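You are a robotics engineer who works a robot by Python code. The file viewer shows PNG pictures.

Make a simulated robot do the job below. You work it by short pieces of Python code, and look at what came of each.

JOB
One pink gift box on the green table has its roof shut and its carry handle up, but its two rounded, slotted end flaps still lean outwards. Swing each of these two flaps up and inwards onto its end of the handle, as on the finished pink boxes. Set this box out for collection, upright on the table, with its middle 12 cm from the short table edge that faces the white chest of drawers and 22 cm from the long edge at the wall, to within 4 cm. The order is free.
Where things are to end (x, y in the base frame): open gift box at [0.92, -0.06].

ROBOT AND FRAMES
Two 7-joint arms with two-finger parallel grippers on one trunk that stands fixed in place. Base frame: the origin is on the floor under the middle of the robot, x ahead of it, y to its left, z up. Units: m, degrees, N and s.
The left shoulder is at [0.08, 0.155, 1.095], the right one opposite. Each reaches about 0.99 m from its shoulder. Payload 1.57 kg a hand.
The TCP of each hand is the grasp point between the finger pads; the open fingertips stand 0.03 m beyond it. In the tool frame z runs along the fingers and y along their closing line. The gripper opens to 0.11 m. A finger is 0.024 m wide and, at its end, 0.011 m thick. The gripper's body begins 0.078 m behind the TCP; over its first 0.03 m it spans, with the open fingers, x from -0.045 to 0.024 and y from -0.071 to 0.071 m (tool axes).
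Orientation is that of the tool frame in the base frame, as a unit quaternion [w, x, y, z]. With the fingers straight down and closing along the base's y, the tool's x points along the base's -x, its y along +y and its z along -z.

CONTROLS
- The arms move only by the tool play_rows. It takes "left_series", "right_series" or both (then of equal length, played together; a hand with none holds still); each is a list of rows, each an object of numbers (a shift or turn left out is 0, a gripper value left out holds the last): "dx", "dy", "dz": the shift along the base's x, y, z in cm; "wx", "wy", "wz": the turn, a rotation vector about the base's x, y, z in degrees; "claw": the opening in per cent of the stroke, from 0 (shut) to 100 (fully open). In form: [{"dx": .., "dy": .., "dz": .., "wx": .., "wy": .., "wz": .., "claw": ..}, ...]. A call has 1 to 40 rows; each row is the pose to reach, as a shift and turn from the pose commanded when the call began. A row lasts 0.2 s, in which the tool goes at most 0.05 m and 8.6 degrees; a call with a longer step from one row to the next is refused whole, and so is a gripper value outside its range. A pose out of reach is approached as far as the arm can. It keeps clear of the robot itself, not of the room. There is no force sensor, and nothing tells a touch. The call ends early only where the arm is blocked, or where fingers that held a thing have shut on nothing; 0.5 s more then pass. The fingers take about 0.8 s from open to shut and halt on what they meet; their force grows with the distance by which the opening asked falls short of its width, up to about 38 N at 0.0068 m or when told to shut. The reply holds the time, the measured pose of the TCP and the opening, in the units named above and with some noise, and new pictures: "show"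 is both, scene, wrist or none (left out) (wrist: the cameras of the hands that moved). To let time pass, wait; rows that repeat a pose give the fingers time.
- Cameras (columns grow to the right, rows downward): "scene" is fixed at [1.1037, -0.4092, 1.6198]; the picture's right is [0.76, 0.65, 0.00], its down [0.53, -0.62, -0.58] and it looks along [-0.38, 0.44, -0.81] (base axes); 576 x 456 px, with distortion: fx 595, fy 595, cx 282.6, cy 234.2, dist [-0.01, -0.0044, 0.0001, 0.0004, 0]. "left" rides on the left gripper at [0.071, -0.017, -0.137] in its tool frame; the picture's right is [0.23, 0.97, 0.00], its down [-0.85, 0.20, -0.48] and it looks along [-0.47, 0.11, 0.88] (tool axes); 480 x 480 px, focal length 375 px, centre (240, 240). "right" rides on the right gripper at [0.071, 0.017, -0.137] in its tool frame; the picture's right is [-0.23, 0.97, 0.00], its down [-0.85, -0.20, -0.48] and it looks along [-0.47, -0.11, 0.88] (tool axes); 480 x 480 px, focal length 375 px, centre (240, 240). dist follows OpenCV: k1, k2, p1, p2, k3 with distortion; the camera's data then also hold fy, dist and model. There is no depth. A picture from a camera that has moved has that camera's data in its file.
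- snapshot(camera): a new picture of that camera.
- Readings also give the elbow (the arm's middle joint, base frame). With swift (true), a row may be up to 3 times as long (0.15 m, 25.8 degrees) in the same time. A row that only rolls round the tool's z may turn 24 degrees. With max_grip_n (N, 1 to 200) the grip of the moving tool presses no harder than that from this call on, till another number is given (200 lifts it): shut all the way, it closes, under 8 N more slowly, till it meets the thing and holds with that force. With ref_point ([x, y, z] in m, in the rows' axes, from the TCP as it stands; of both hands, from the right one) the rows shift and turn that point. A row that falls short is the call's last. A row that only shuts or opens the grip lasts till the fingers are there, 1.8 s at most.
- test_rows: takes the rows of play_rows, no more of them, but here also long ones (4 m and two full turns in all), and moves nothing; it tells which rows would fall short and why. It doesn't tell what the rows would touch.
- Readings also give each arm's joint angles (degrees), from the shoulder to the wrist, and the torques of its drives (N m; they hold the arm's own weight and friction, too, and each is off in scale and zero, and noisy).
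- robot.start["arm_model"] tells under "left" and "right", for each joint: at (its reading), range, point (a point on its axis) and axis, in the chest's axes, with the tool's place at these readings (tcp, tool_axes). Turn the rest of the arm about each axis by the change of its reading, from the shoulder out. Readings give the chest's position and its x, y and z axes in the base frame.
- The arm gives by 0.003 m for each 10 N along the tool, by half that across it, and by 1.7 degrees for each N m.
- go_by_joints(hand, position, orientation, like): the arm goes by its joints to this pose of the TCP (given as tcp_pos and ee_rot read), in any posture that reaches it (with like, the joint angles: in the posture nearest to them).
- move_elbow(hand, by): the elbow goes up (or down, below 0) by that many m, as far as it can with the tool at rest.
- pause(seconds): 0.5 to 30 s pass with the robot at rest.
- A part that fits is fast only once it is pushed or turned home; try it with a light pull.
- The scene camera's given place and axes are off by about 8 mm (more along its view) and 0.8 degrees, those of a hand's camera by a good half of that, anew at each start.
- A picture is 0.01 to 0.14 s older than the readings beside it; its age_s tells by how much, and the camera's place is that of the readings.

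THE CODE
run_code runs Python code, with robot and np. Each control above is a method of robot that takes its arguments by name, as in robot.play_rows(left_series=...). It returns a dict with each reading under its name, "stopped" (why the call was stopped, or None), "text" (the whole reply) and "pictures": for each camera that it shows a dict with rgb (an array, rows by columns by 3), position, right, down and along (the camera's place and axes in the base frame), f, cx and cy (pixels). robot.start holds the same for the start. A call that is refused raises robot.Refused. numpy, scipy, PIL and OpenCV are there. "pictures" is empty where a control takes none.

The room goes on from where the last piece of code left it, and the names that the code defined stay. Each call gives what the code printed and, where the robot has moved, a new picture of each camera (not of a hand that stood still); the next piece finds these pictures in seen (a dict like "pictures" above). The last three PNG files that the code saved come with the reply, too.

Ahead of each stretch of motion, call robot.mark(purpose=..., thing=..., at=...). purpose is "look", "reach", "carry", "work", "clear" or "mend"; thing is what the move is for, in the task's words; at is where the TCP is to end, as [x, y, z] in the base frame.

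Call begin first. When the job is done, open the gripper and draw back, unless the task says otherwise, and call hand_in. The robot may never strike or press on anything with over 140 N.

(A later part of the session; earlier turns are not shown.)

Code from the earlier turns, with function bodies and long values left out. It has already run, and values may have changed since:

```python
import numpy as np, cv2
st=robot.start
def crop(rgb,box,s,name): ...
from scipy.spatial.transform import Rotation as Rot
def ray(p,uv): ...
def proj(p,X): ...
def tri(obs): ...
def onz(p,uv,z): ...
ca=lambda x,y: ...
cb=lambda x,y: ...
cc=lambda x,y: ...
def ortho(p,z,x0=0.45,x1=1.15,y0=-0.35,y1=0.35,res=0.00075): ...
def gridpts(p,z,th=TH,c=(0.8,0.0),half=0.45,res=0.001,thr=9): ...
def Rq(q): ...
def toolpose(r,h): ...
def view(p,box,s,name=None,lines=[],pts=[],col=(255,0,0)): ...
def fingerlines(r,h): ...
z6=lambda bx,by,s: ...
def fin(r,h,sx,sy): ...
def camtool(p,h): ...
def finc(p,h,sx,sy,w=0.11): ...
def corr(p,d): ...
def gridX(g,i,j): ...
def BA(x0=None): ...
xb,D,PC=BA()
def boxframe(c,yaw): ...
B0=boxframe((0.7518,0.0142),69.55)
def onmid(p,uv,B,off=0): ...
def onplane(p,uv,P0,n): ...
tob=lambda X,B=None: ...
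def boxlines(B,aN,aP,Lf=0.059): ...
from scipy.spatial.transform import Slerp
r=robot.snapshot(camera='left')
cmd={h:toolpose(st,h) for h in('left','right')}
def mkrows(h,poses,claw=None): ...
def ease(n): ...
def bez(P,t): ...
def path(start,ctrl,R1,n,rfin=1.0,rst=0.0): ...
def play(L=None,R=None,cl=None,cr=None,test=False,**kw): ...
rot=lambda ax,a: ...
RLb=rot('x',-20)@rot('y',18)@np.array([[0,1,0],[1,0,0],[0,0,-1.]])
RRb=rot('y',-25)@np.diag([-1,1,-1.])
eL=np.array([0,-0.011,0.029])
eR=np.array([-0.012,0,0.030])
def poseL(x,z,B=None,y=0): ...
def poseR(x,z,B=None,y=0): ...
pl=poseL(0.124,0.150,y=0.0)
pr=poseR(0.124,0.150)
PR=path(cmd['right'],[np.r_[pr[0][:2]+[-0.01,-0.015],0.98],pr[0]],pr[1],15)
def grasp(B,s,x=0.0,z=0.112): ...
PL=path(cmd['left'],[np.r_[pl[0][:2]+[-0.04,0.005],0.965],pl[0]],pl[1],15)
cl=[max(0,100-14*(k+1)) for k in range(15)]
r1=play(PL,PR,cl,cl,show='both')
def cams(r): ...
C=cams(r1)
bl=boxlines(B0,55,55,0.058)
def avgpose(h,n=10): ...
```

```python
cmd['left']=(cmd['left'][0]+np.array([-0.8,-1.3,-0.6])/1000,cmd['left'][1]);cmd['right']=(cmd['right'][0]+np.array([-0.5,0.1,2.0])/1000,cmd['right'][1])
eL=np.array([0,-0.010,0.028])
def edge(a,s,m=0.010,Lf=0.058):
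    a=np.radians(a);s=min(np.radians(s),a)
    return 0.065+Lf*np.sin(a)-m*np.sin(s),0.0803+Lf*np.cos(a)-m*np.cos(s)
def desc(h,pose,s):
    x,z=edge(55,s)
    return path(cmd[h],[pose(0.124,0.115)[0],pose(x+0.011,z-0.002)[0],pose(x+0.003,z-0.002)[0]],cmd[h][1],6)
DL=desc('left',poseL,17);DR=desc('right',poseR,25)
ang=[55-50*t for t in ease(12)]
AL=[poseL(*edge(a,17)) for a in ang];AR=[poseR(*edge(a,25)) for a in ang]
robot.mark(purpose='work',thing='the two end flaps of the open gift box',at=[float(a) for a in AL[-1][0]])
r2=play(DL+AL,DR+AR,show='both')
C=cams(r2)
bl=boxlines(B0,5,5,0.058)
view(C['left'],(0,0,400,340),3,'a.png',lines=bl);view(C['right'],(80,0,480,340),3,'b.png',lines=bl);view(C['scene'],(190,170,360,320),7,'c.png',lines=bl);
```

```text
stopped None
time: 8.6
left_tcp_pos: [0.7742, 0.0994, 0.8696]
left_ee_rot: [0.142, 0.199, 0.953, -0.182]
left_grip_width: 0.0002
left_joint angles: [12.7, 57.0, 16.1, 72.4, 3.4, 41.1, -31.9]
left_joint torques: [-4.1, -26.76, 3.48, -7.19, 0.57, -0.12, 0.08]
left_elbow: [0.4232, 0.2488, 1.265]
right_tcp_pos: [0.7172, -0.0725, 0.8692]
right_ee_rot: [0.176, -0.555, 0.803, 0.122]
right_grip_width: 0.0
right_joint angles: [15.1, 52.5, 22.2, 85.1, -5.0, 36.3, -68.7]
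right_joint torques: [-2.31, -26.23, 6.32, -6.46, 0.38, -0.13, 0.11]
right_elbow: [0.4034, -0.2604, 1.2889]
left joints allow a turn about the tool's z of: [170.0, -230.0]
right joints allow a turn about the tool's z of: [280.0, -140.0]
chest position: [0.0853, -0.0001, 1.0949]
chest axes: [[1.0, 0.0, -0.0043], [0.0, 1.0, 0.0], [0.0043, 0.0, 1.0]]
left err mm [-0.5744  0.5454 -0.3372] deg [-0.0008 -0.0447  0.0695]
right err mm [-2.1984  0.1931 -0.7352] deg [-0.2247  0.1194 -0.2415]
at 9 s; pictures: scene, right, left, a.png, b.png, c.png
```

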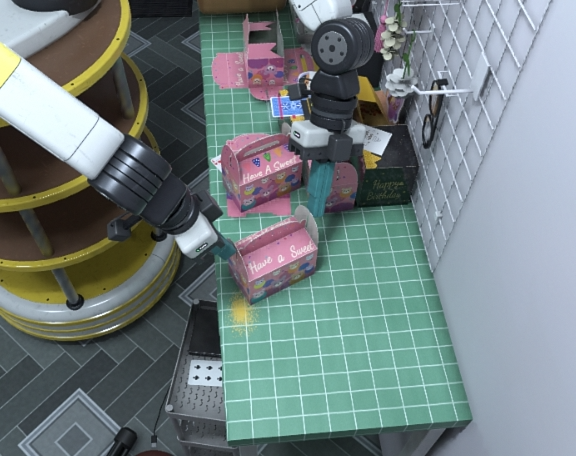

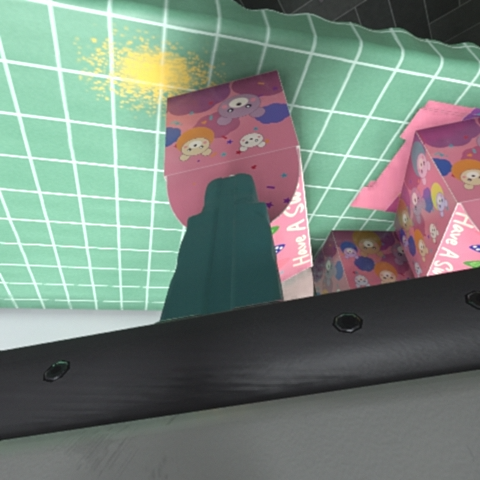

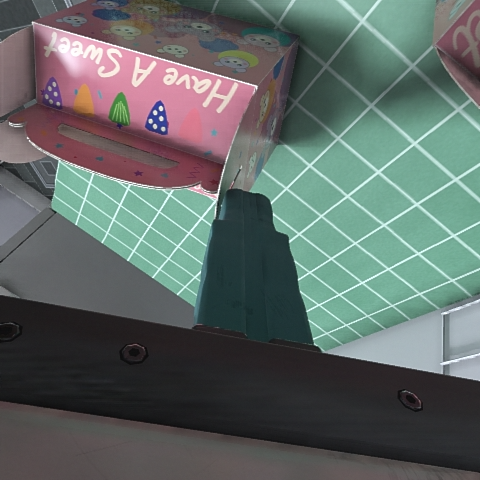

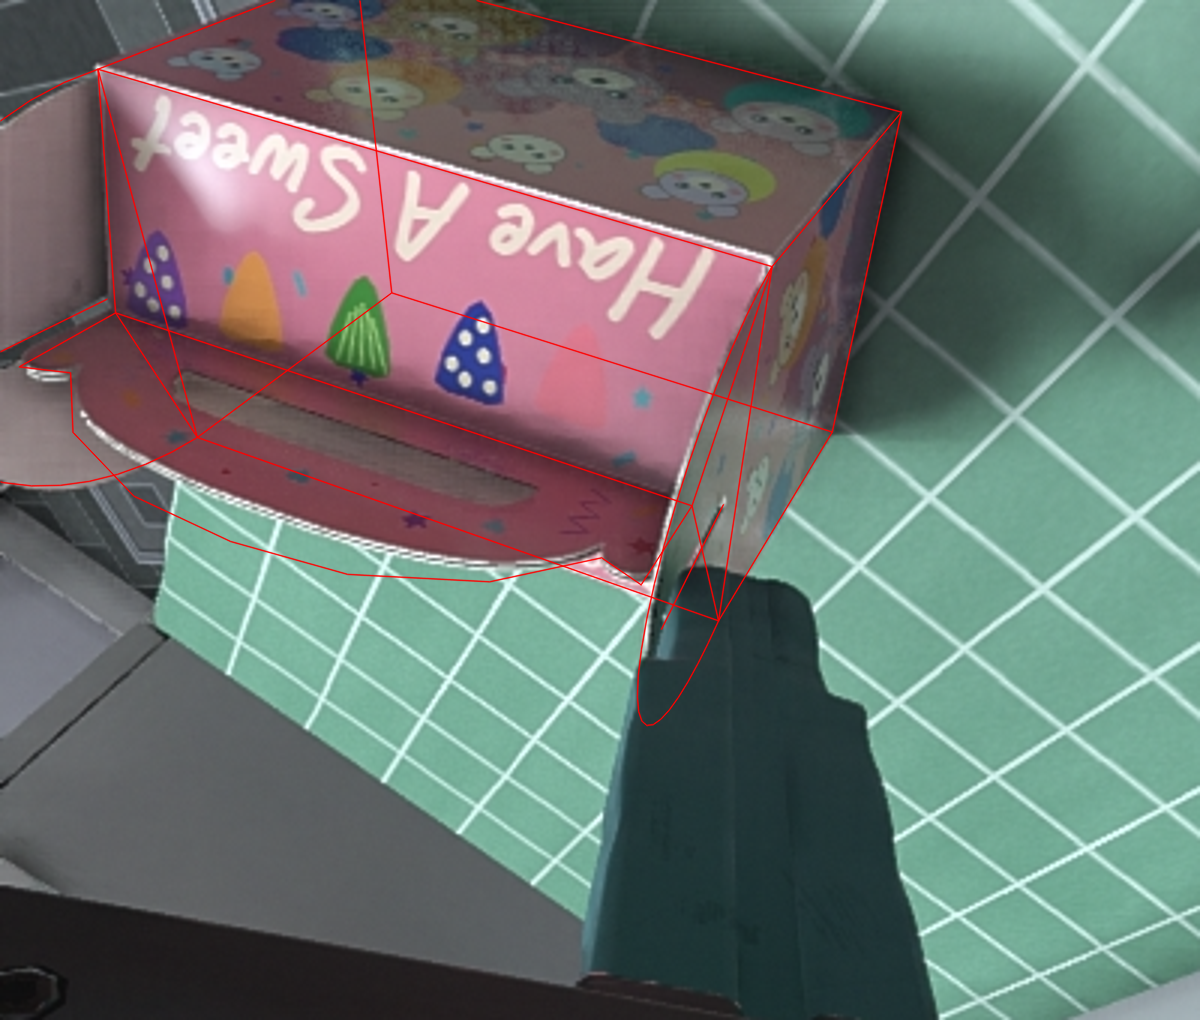

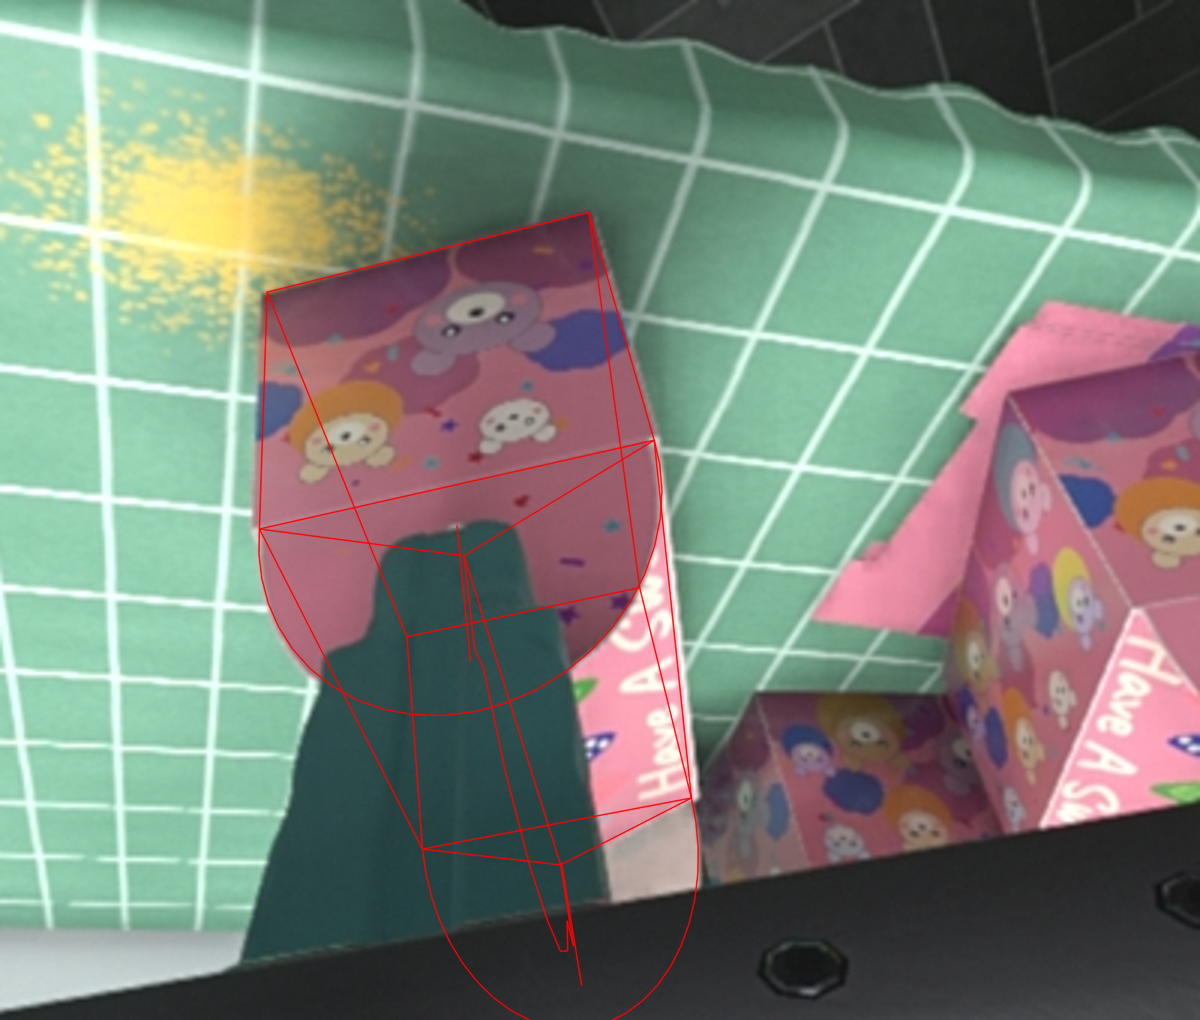

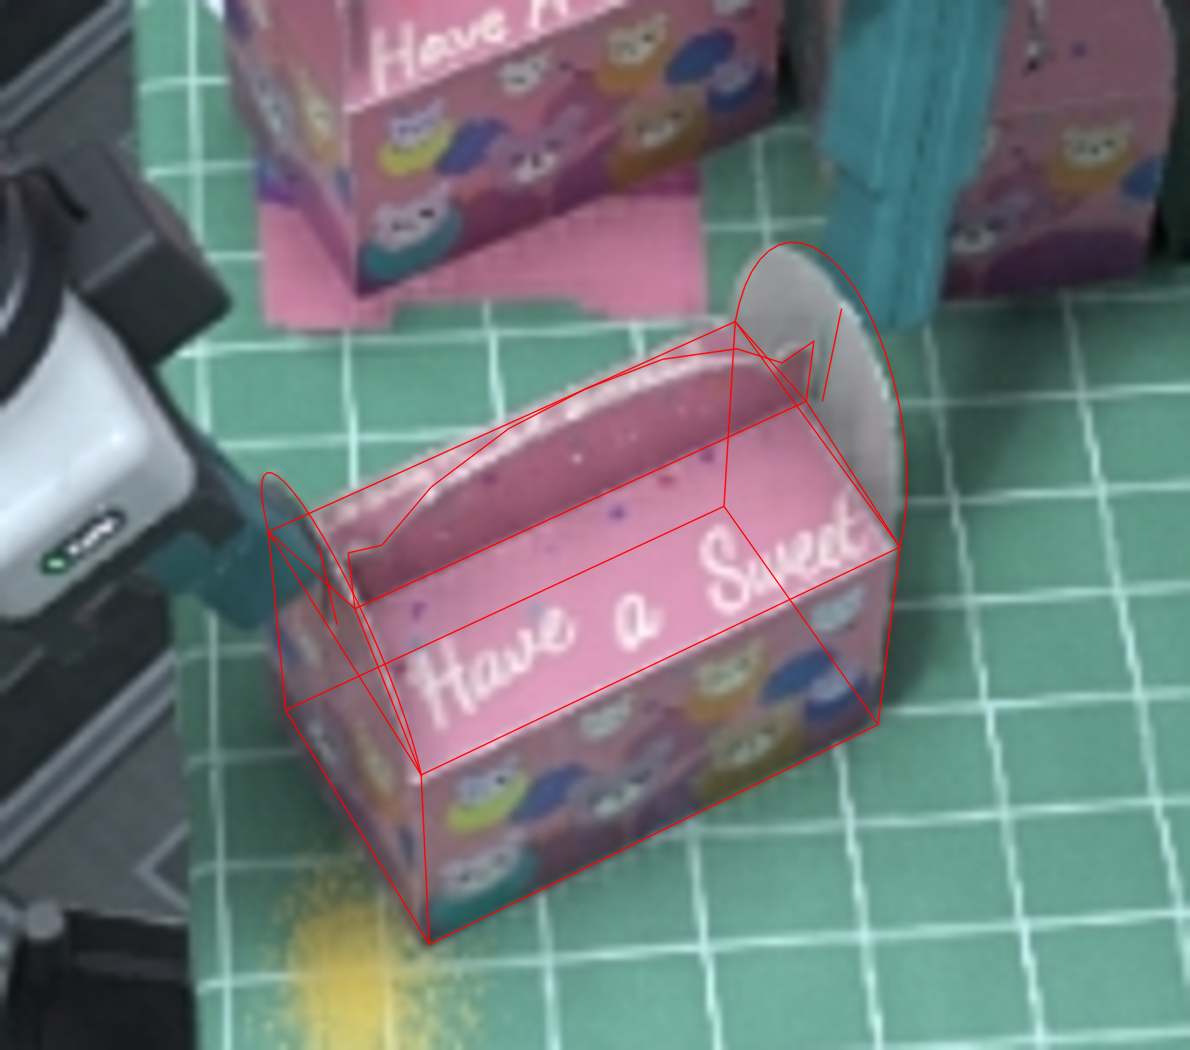

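```python
ang=[5-13*t for t in ease(5)]
AL=[poseL(*edge(a,17)) for a in ang];AR=[poseR(*edge(a,25)) for a in ang]
robot.mark(purpose='work',thing='the two end flaps of the open gift box',at=[float(a) for a in AL[-1][0]])
r3=play(AL,AR,show='both')
C=cams(r3)
bl=boxlines(B0,-8,-8,0.058)[:-1]
view(C['left'],(0,0,400,340),3,'a.png',lines=bl);view(C['right'],(80,0,480,340),3,'b.png',lines=bl);view(C['scene'],(190,170,360,320),7,'c.png',lines=bl);
```

```text
stopped None
time: 9.9
left_tcp_pos: [0.7717, 0.0895, 0.8695]
left_ee_rot: [0.14, 0.199, 0.953, -0.182]
left_grip_width: 0.0002
left_joint angles: [11.9, 56.5, 16.0, 73.7, 3.5, 40.1, -31.2]
left_joint torques: [-4.98, -26.22, 3.5, -7.02, 0.63, -0.13, 0.13]
left_elbow: [0.422, 0.2431, 1.2677]
right_tcp_pos: [0.7224, -0.0612, 0.87]
right_ee_rot: [0.176, -0.555, 0.803, 0.122]
right_grip_width: 0.0
right_joint angles: [13.9, 53.0, 21.9, 84.0, -5.1, 36.6, -67.8]
right_joint torques: [-2.45, -26.12, 5.27, -6.58, 0.35, -0.06, 0.09]
right_elbow: [0.4067, -0.2517, 1.2895]
left joints allow a turn about the tool's z of: [170.0, -230.0]
right joints allow a turn about the tool's z of: [280.0, -140.0]
chest position: [0.0853, -0.0001, 1.0949]
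chest axes: [[1.0, 0.0, -0.0043], [0.0, 1.0, 0.0], [0.0043, 0.0, 1.0]]
left err mm [ 0.7213  0.8245 -0.1527] deg [0.0448 0.1735 0.0278]
right err mm [-0.7941  1.314   0.3493] deg [-0.2247  0.1194 -0.2415]
at 10 s; pictures: scene, right, left, a.png, b.png, c.png
```

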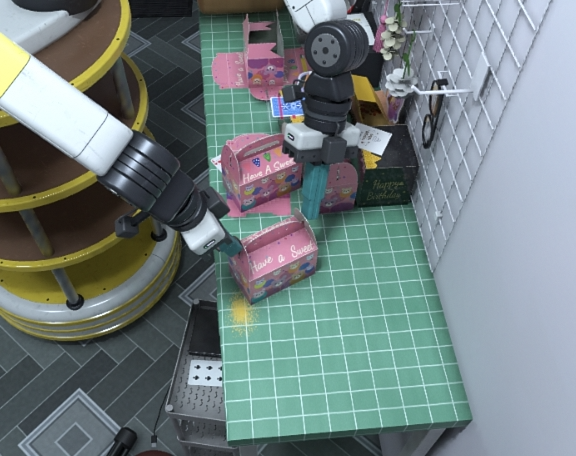

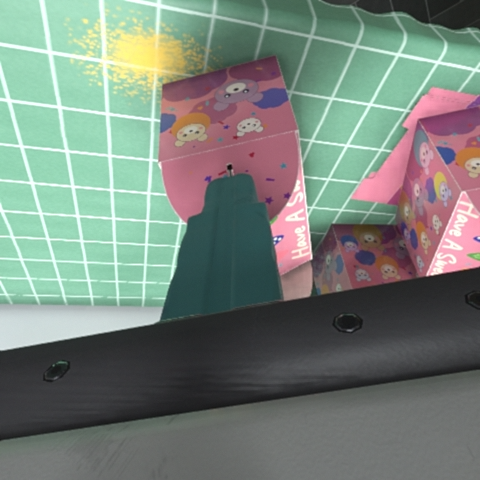

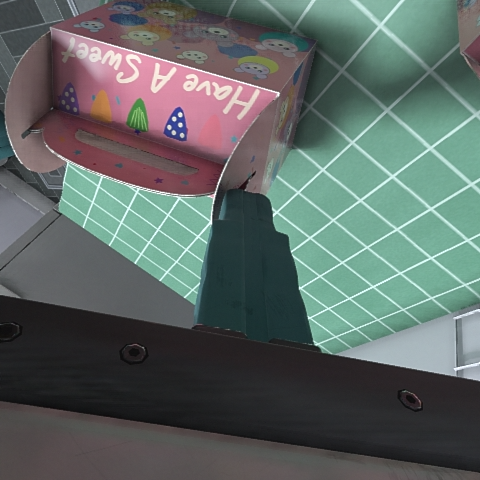

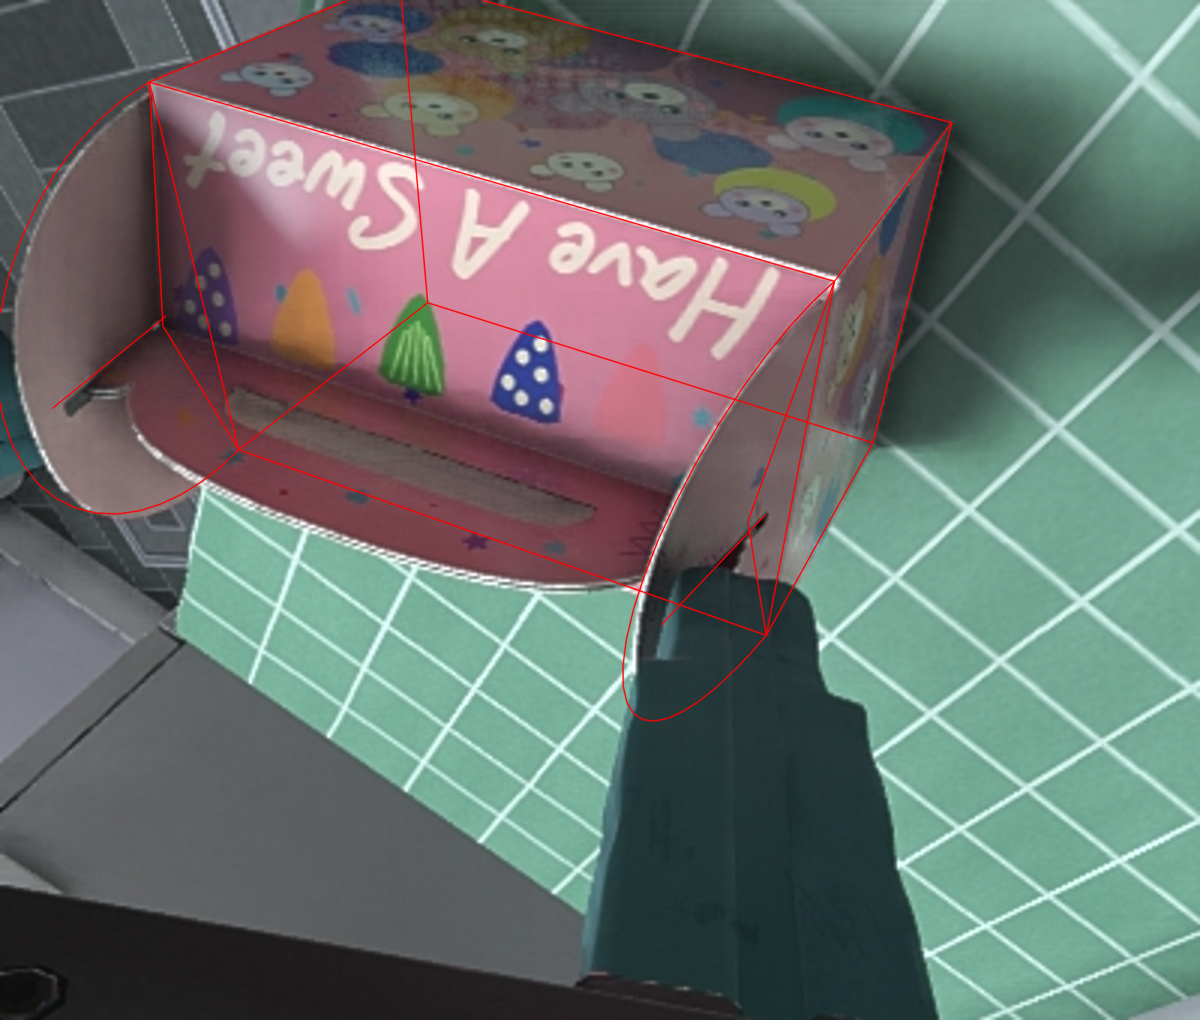

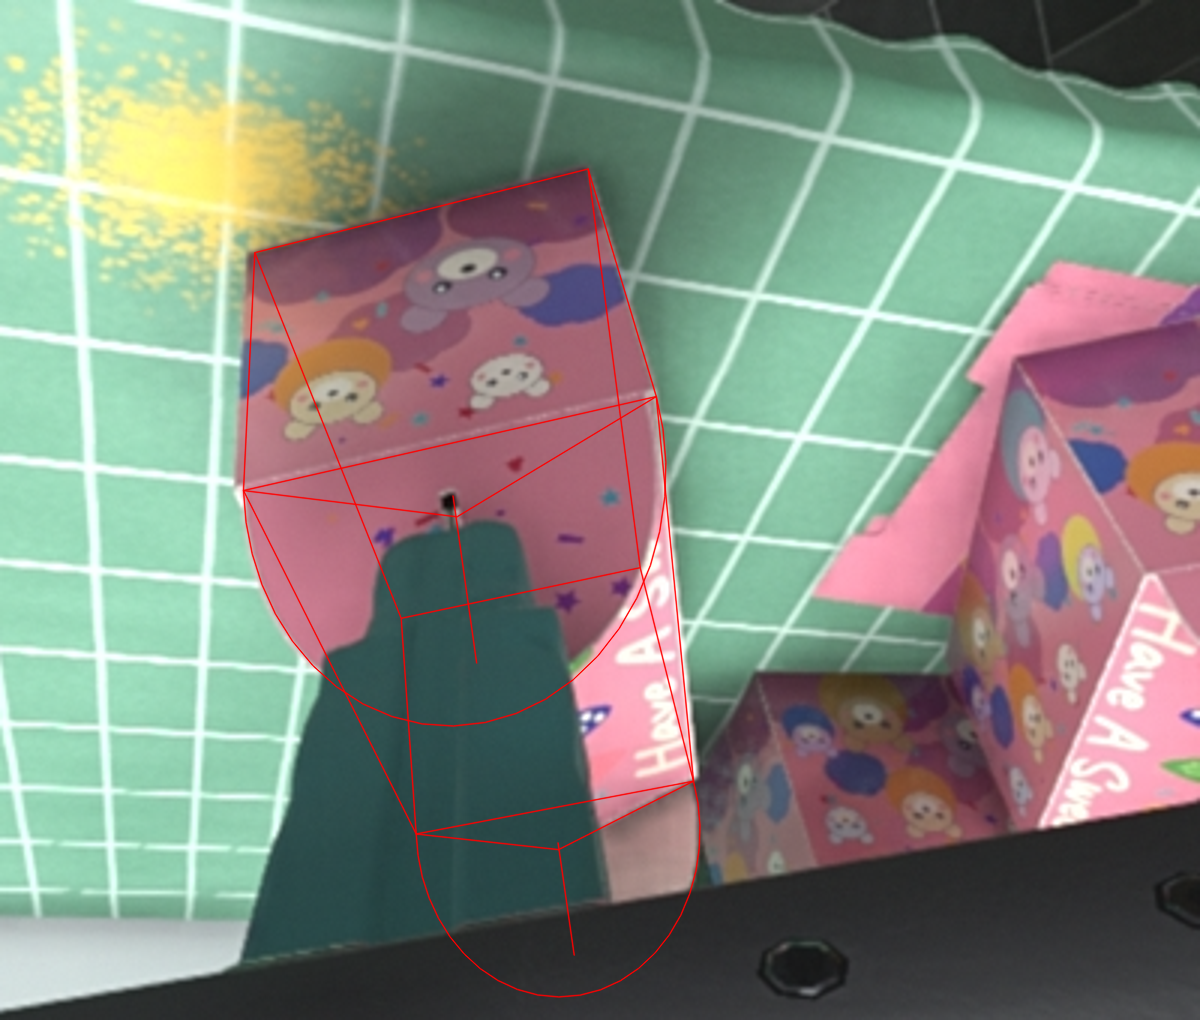

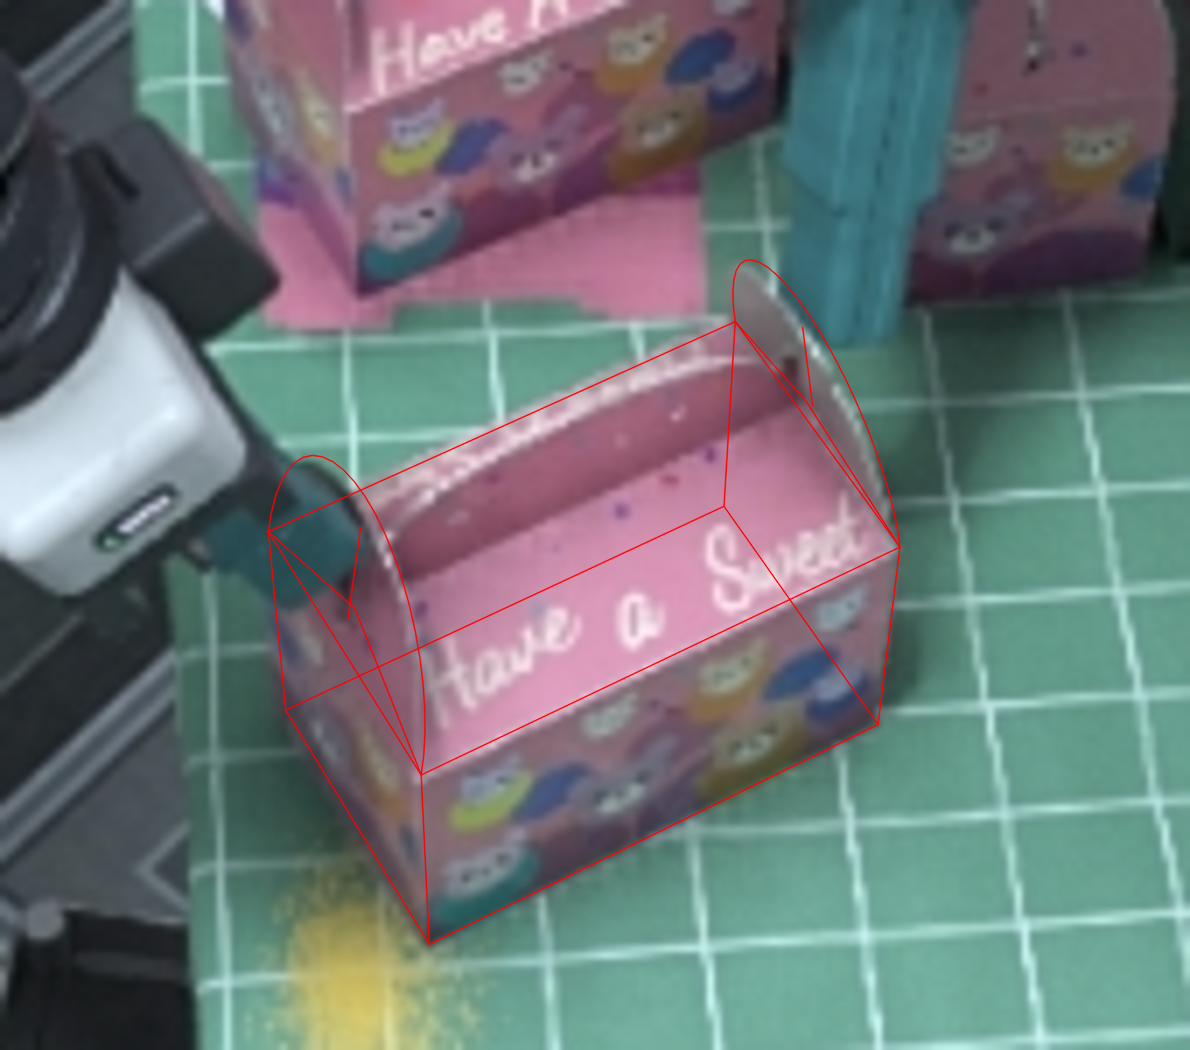

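```python
x,z=edge(-8,17)
AL=path(cmd['left'],[poseL(x+0.007,z)[0],poseL(x+0.012,z+0.004)[0]],cmd['left'][1],3)
AR=path(cmd['right'],[poseR(x+0.006,z)[0],poseR(x+0.010,z+0.004)[0]],cmd['right'][1],3)
robot.mark(purpose='clear',thing='the two end flaps of the gift box',at=[float(a) for a in AL[-1][0]])
r4=play(AL,AR,show='both')
C=cams(r4)
bl=boxlines(B0,-8,-8,0.058)[:-1]
view(C['left'],(0,0,400,340),3,'a.png',lines=bl);view(C['right'],(80,0,480,340),3,'b.png',lines=bl);view(C['scene'],(190,170,360,320),7,'c.png',lines=bl);
```

```text
stopped None
time: 10.9
left_tcp_pos: [0.7737, 0.1019, 0.874]
left_ee_rot: [0.14, 0.199, 0.953, -0.182]
left_grip_width: 0.0002
left_joint angles: [12.9, 56.5, 16.2, 72.5, 3.5, 41.5, -31.9]
left_joint torques: [-4.66, -26.63, 3.37, -6.65, 0.62, -0.07, 0.01]
left_elbow: [0.4211, 0.2499, 1.2672]
right_tcp_pos: [0.7187, -0.0729, 0.8728]
right_ee_rot: [0.176, -0.555, 0.803, 0.122]
right_grip_width: 0.0
right_joint angles: [15.2, 52.2, 22.3, 84.9, -5.0, 36.8, -68.6]
right_joint torques: [-2.6, -25.87, 5.78, -6.5, 0.36, 0.05, 0.14]
right_elbow: [0.4032, -0.2644, 1.2951]
left joints allow a turn about the tool's z of: [170.0, -230.0]
right joints allow a turn about the tool's z of: [280.0, -140.0]
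chest position: [0.0853, 0.0, 1.0949]
chest axes: [[1.0, 0.0, -0.0043], [0.0, 1.0, 0.0], [0.0043, 0.0, 1.0]]
left err mm [-1.4714  1.9808  0.3473] deg [0.0448 0.1735 0.0278]
right err mm [-1.0002 -1.0162 -0.8507] deg [-0.2247  0.1194 -0.2415]
at 11 s; pictures: scene, right, left, a.png, b.png, c.png
```

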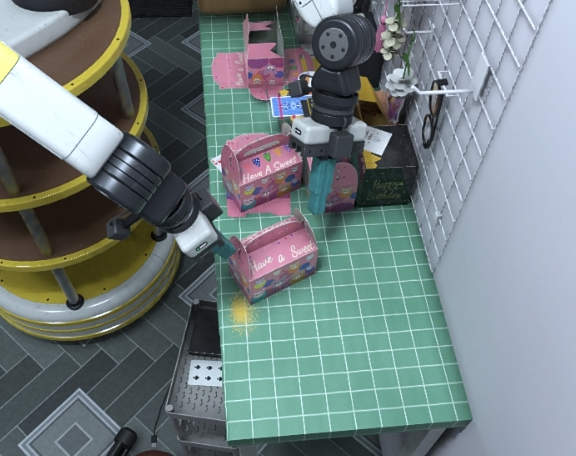

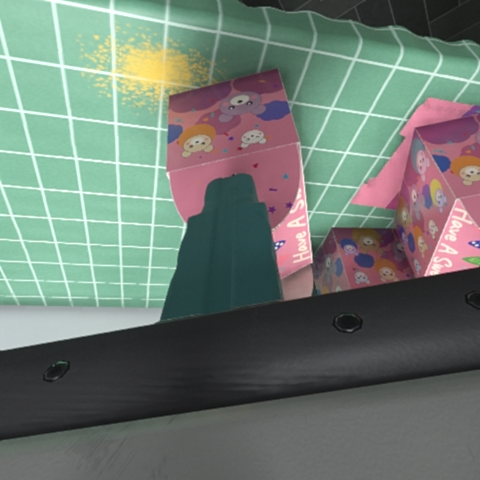

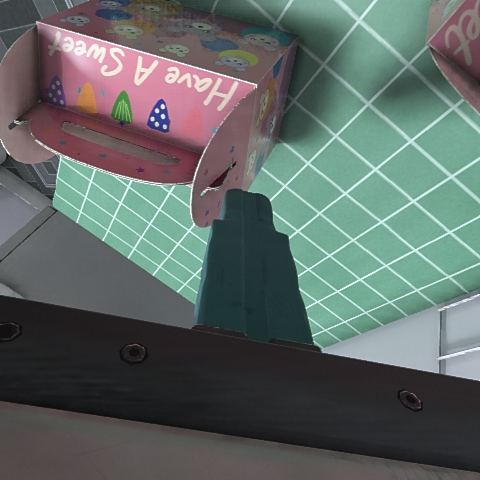

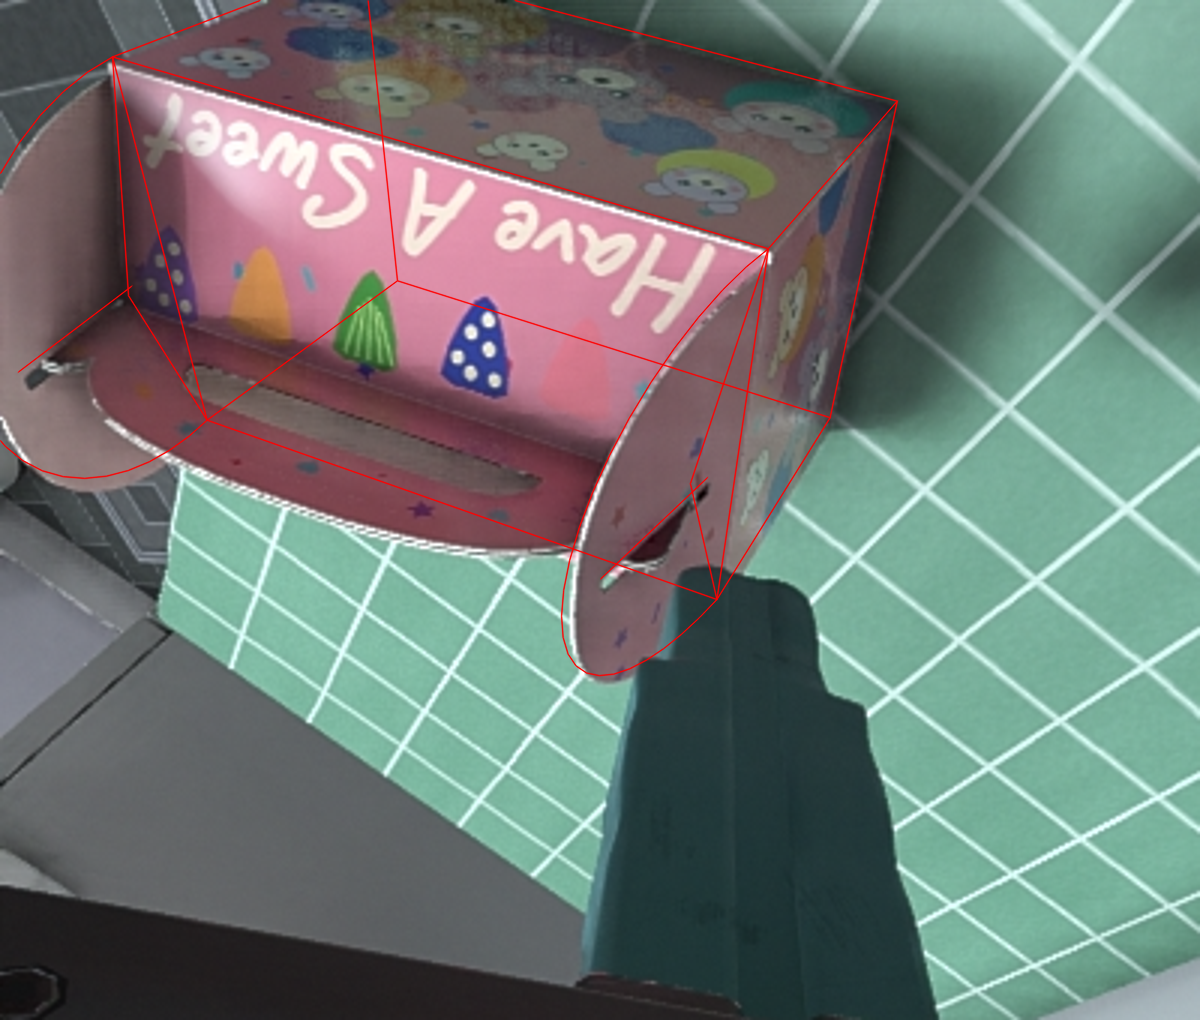

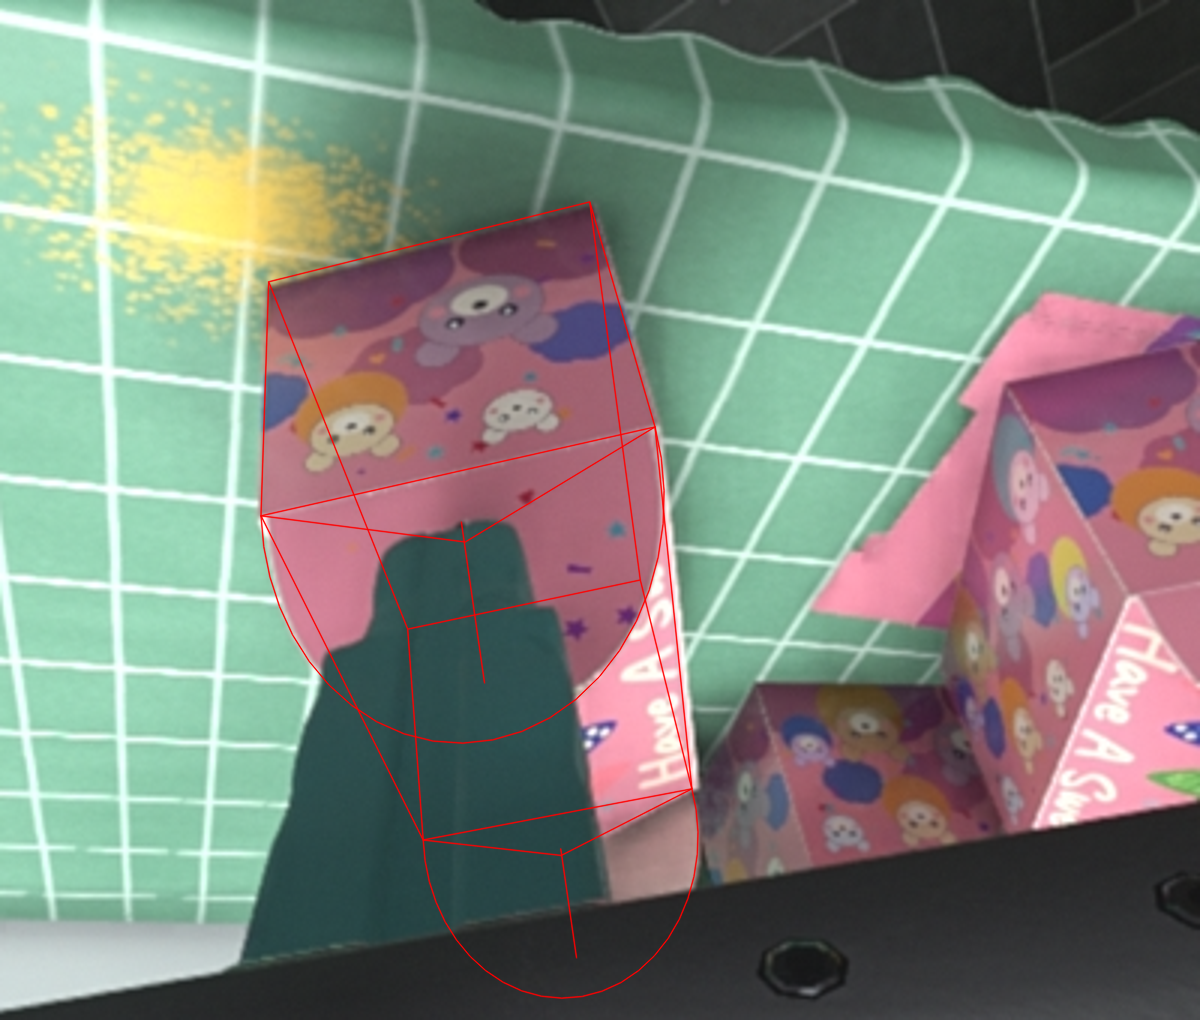

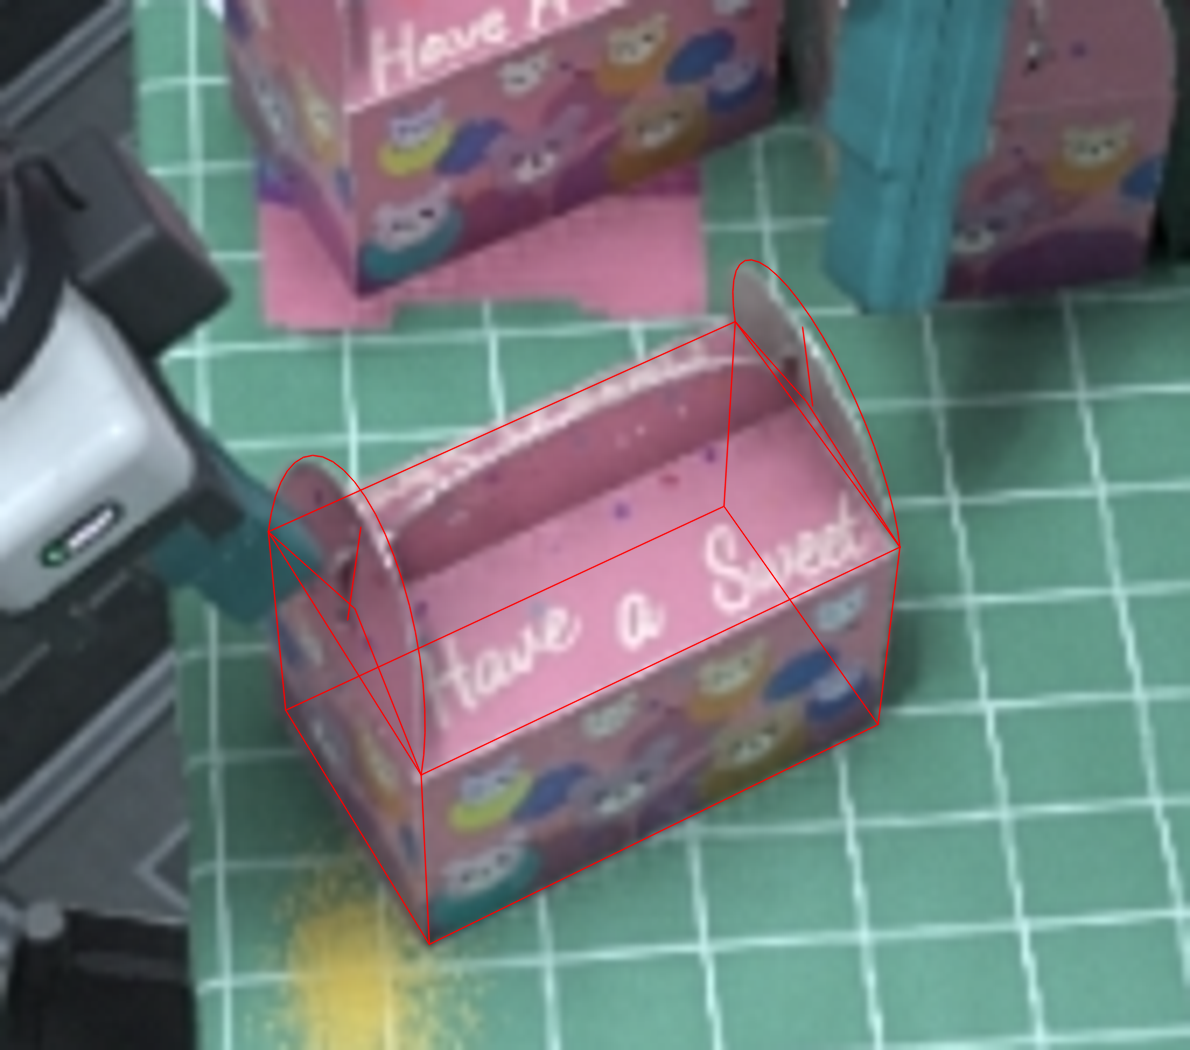

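```python
g=grasp(B0,40,x=0.011,z=0.112)
tip0=tob(cmd['right'][0]+cmd['right'][1]@[0,0,0.03]);print(tip0)
n=12
sl=Slerp([0,1],Rot.from_matrix([cmd['right'][1],g[1]]))
PR=[]
for t in ease(n):
    Rm=sl(t).as_matrix();tp=bez([tip0,[-0.088,0,0.187],[-0.03,0,0.183],[0.011,0,0.112]],t)
    PR.append((B0[0]+B0[1]@tp-Rm@[0,0,0.03],Rm))
    q=Rm.T@(B0[0]+B0[1]@[-0.056,0,0.138]-PR[-1][0]);print(tp,'flap clearance',round(np.hypot(max(abs(q[0])-.012,0),max(q[2]-.03,0)),4))
l0=cmd['left'][0]
PL=path(cmd['left'],[l0+[0.0,0.04,0.07],[0.64,0.21,0.985]],cmd['left'][1],n)
BT=boxframe((0.917,-0.060),44.8);gT=grasp(BT,40,x=0.011,z=0.112)
play(None,PR+[(g[0]+[0,0,0.04],g[1]),(gT[0]+[0,0,0.04],gT[1]),gT],test=True)
robot.mark(purpose='reach',thing='carry handle of the gift box',at=[float(a) for a in g[0]])
r5=play(PL,PR,[0,0,0,0,0,20,40,60,80,100,100,100],[0,0,10,20,30,30,30,30,30,30,30,30],show='both')
C=cams(r5)
bl=boxlines(B0,-8,-8,0.058)[:-1]
view(C['right'],(80,0,480,340),3,'b.png');view(C['scene'],(190,170,360,320),7,'c.png',lines=fingerlines(r5,'right'));
```

```text
[-0.0792 -0.      0.1268]
[-0.0796 -0.      0.1298] flap clearance 0.0131
[-0.0801 -0.      0.138 ] flap clearance 0.0143
[-0.079  -0.      0.1491] flap clearance 0.0207
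[-0.0746 -0.      0.1599] flap clearance 0.0281
[-0.0657 -0.      0.1671] flap clearance 0.03
[-0.0528 -0.      0.1686] flap clearance 0.0251
[-0.0373 -0.      0.1635] flap clearance 0.0206
[-0.0216 -0.      0.1527] flap clearance 0.0244
[-0.0078 -0.      0.1389] flap clearance 0.0266
[ 0.0026 -0.      0.1254] flap clearance 0.0256
[ 0.0089 -0.      0.1156] flap clearance 0.0236
[0.011 0.    0.112] flap clearance 0.0226
every row is in reach
stopped None
time: 13.9
left_tcp_pos: [0.6394, 0.2105, 0.9851]
left_ee_rot: [0.143, 0.199, 0.952, -0.183]
left_grip_width: 0.11
left_joint angles: [30.9, 31.5, 21.7, 98.8, 8.9, 43.6, -43.5]
left_joint torques: [-4.64, -18.86, 2.76, -7.21, 0.61, 0.05, 0.15]
left_elbow: [0.2898, 0.3123, 1.3867]
right_tcp_pos: [0.7474, 0.0084, 0.8545]
right_ee_rot: [0.28, -0.533, 0.774, 0.194]
right_grip_width: 0.0335
right_joint angles: [19.2, 62.0, 33.3, 81.8, 0.5, 28.4, -76.0]
right_joint torques: [-2.66, -27.31, 7.74, -5.0, 0.39, -0.16, 0.13]
right_elbow: [0.4253, -0.276, 1.2346]
left joints allow a turn about the tool's z of: [180.0, -250.0]
right joints allow a turn about the tool's z of: [290.0, -130.0]
chest position: [0.0849, 0.0003, 1.095]
chest axes: [[1.0, 0.0001, -0.0039], [-0.0001, 1.0, -0.0004], [0.0039, 0.0004, 1.0]]
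left err mm [-0.6  0.5  0.1] deg [-0.1537 -0.1472  0.0513]
right err mm [-1.5058  1.9616 -0.1813] deg [-0.1049  0.1518 -0.4068]
at 14 s; pictures: scene, right, left, b.png, c.png
```

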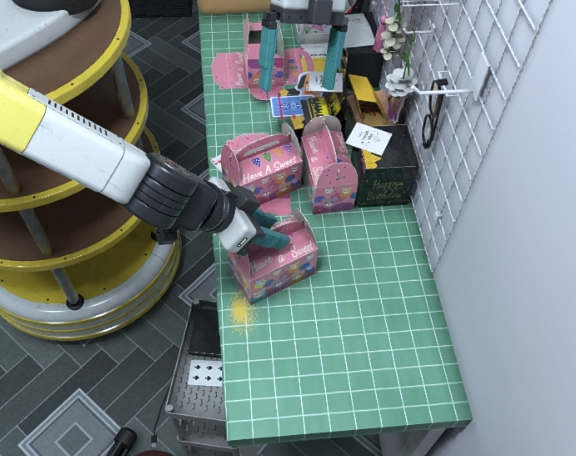

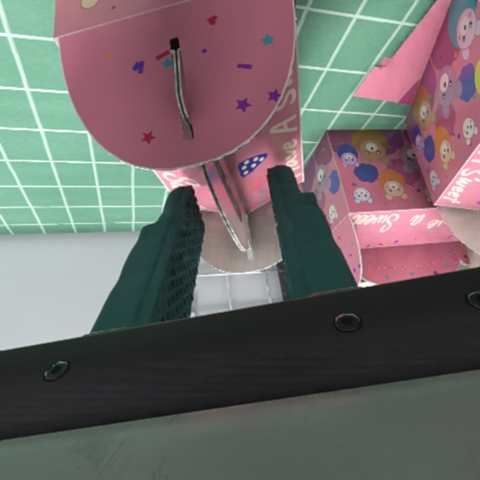

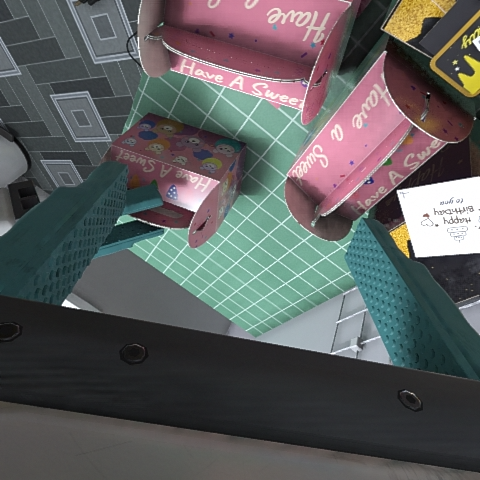

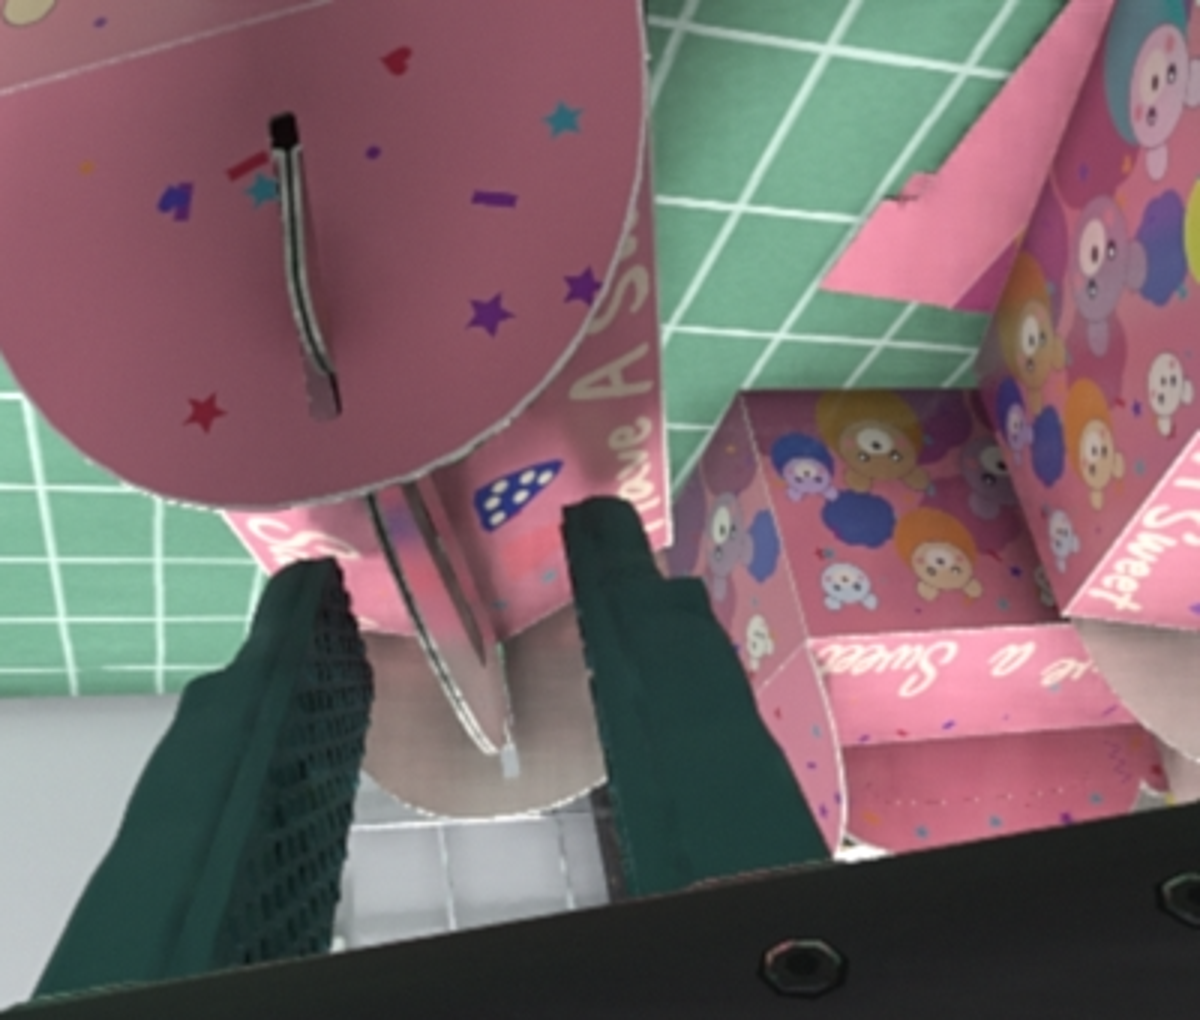

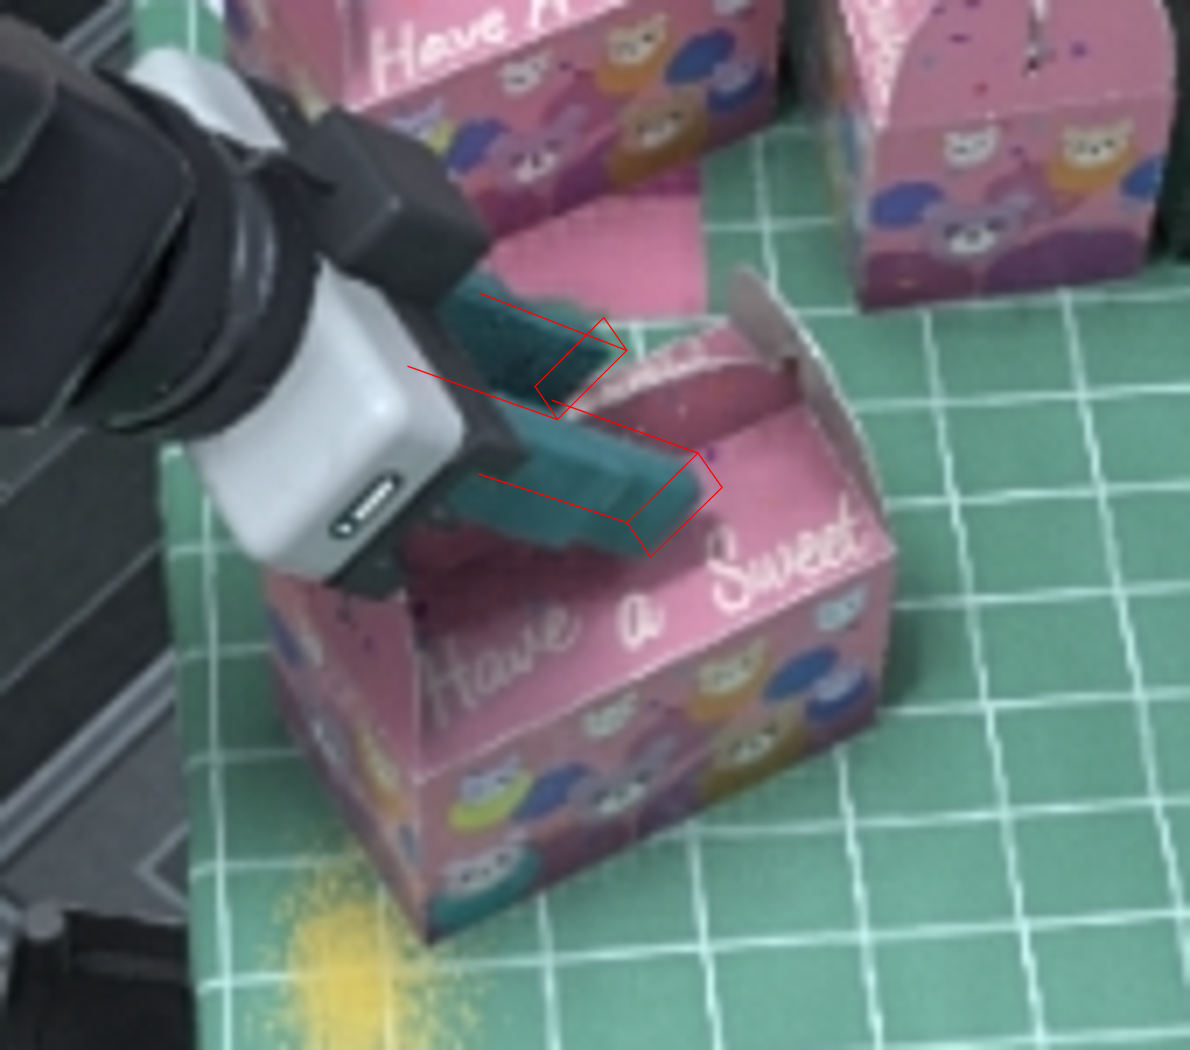

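```python
f=z6(80,0,3);p=C['right'];tt,RR=camtool(r5['pictures']['right'],'right')
ys=[]
for uv,X in(((284,118),-0.0635),((326,414),-0.0585),((511,776),0.0585)):
    P=onplane(p,f(*uv),B0[0]+B0[1][:,0]*X,B0[1][:,0]);q=RR.T@(P-tt);ys.append(q[1]);print(tob(P),q)
dy=float(np.clip((ys[1]+ys[2])/2,-0.003,0.003));print(dy)
g2=(g[0]+g[1][:,1]*dy,g[1])
robot.mark(purpose='reach',thing='carry handle of the gift box',at=[float(a) for a in g2[0]])
r6=play(None,[g2,g2],None,[15,0],show='both',max_grip_n=15)
C=cams(r6)
view(C['right'],(80,0,480,340),3,'b.png');view(C['scene'],(190,170,360,320),7,'c.png',lines=bl);
```

```text
[-0.0635 -0.0005  0.0938] [ 0.0681 -0.0018 -0.0053]
[-0.0585 -0.0009  0.126 ] [ 0.0436 -0.0021 -0.0268]
[ 0.0585 -0.0009  0.1245] [-0.0452 -0.0013  0.0494]
-0.0017067841250311795
stopped None
time: 15.9
left_tcp_pos: [0.6393, 0.2107, 0.9853]
left_ee_rot: [0.143, 0.199, 0.952, -0.183]
left_grip_width: 0.11
left_joint angles: [30.9, 31.5, 21.7, 98.8, 8.9, 43.6, -43.5]
left_joint torques: [-3.27, -20.67, 3.84, -6.76, 0.67, -0.08, 0.11]
left_elbow: [0.2882, 0.3128, 1.3915]
right_tcp_pos: [0.7484, 0.0066, 0.8561]
right_ee_rot: [0.28, -0.533, 0.774, 0.195]
right_grip_width: 0.0009
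right_joint angles: [19.3, 62.2, 33.4, 81.3, 0.4, 28.8, -76.1]
right_joint torques: [-2.59, -26.58, 7.69, -5.51, 0.51, -0.03, 0.06]
right_elbow: [0.4318, -0.2798, 1.2335]
right joints allow a turn about the tool's z of: [290.0, -130.0]
chest position: [0.0849, 0.0003, 1.095]
chest axes: [[1.0, 0.0, -0.0039], [0.0, 1.0, -0.0003], [0.0039, 0.0003, 1.0]]
left err mm [-0.7  0.7  0.3] deg [-0.1537 -0.1472  0.0513]
right err mm [-2.105   0.7579  1.4187] deg [-0.0164  0.2132 -0.3745]
at 16 s; pictures: scene, right, b.png, c.png
```

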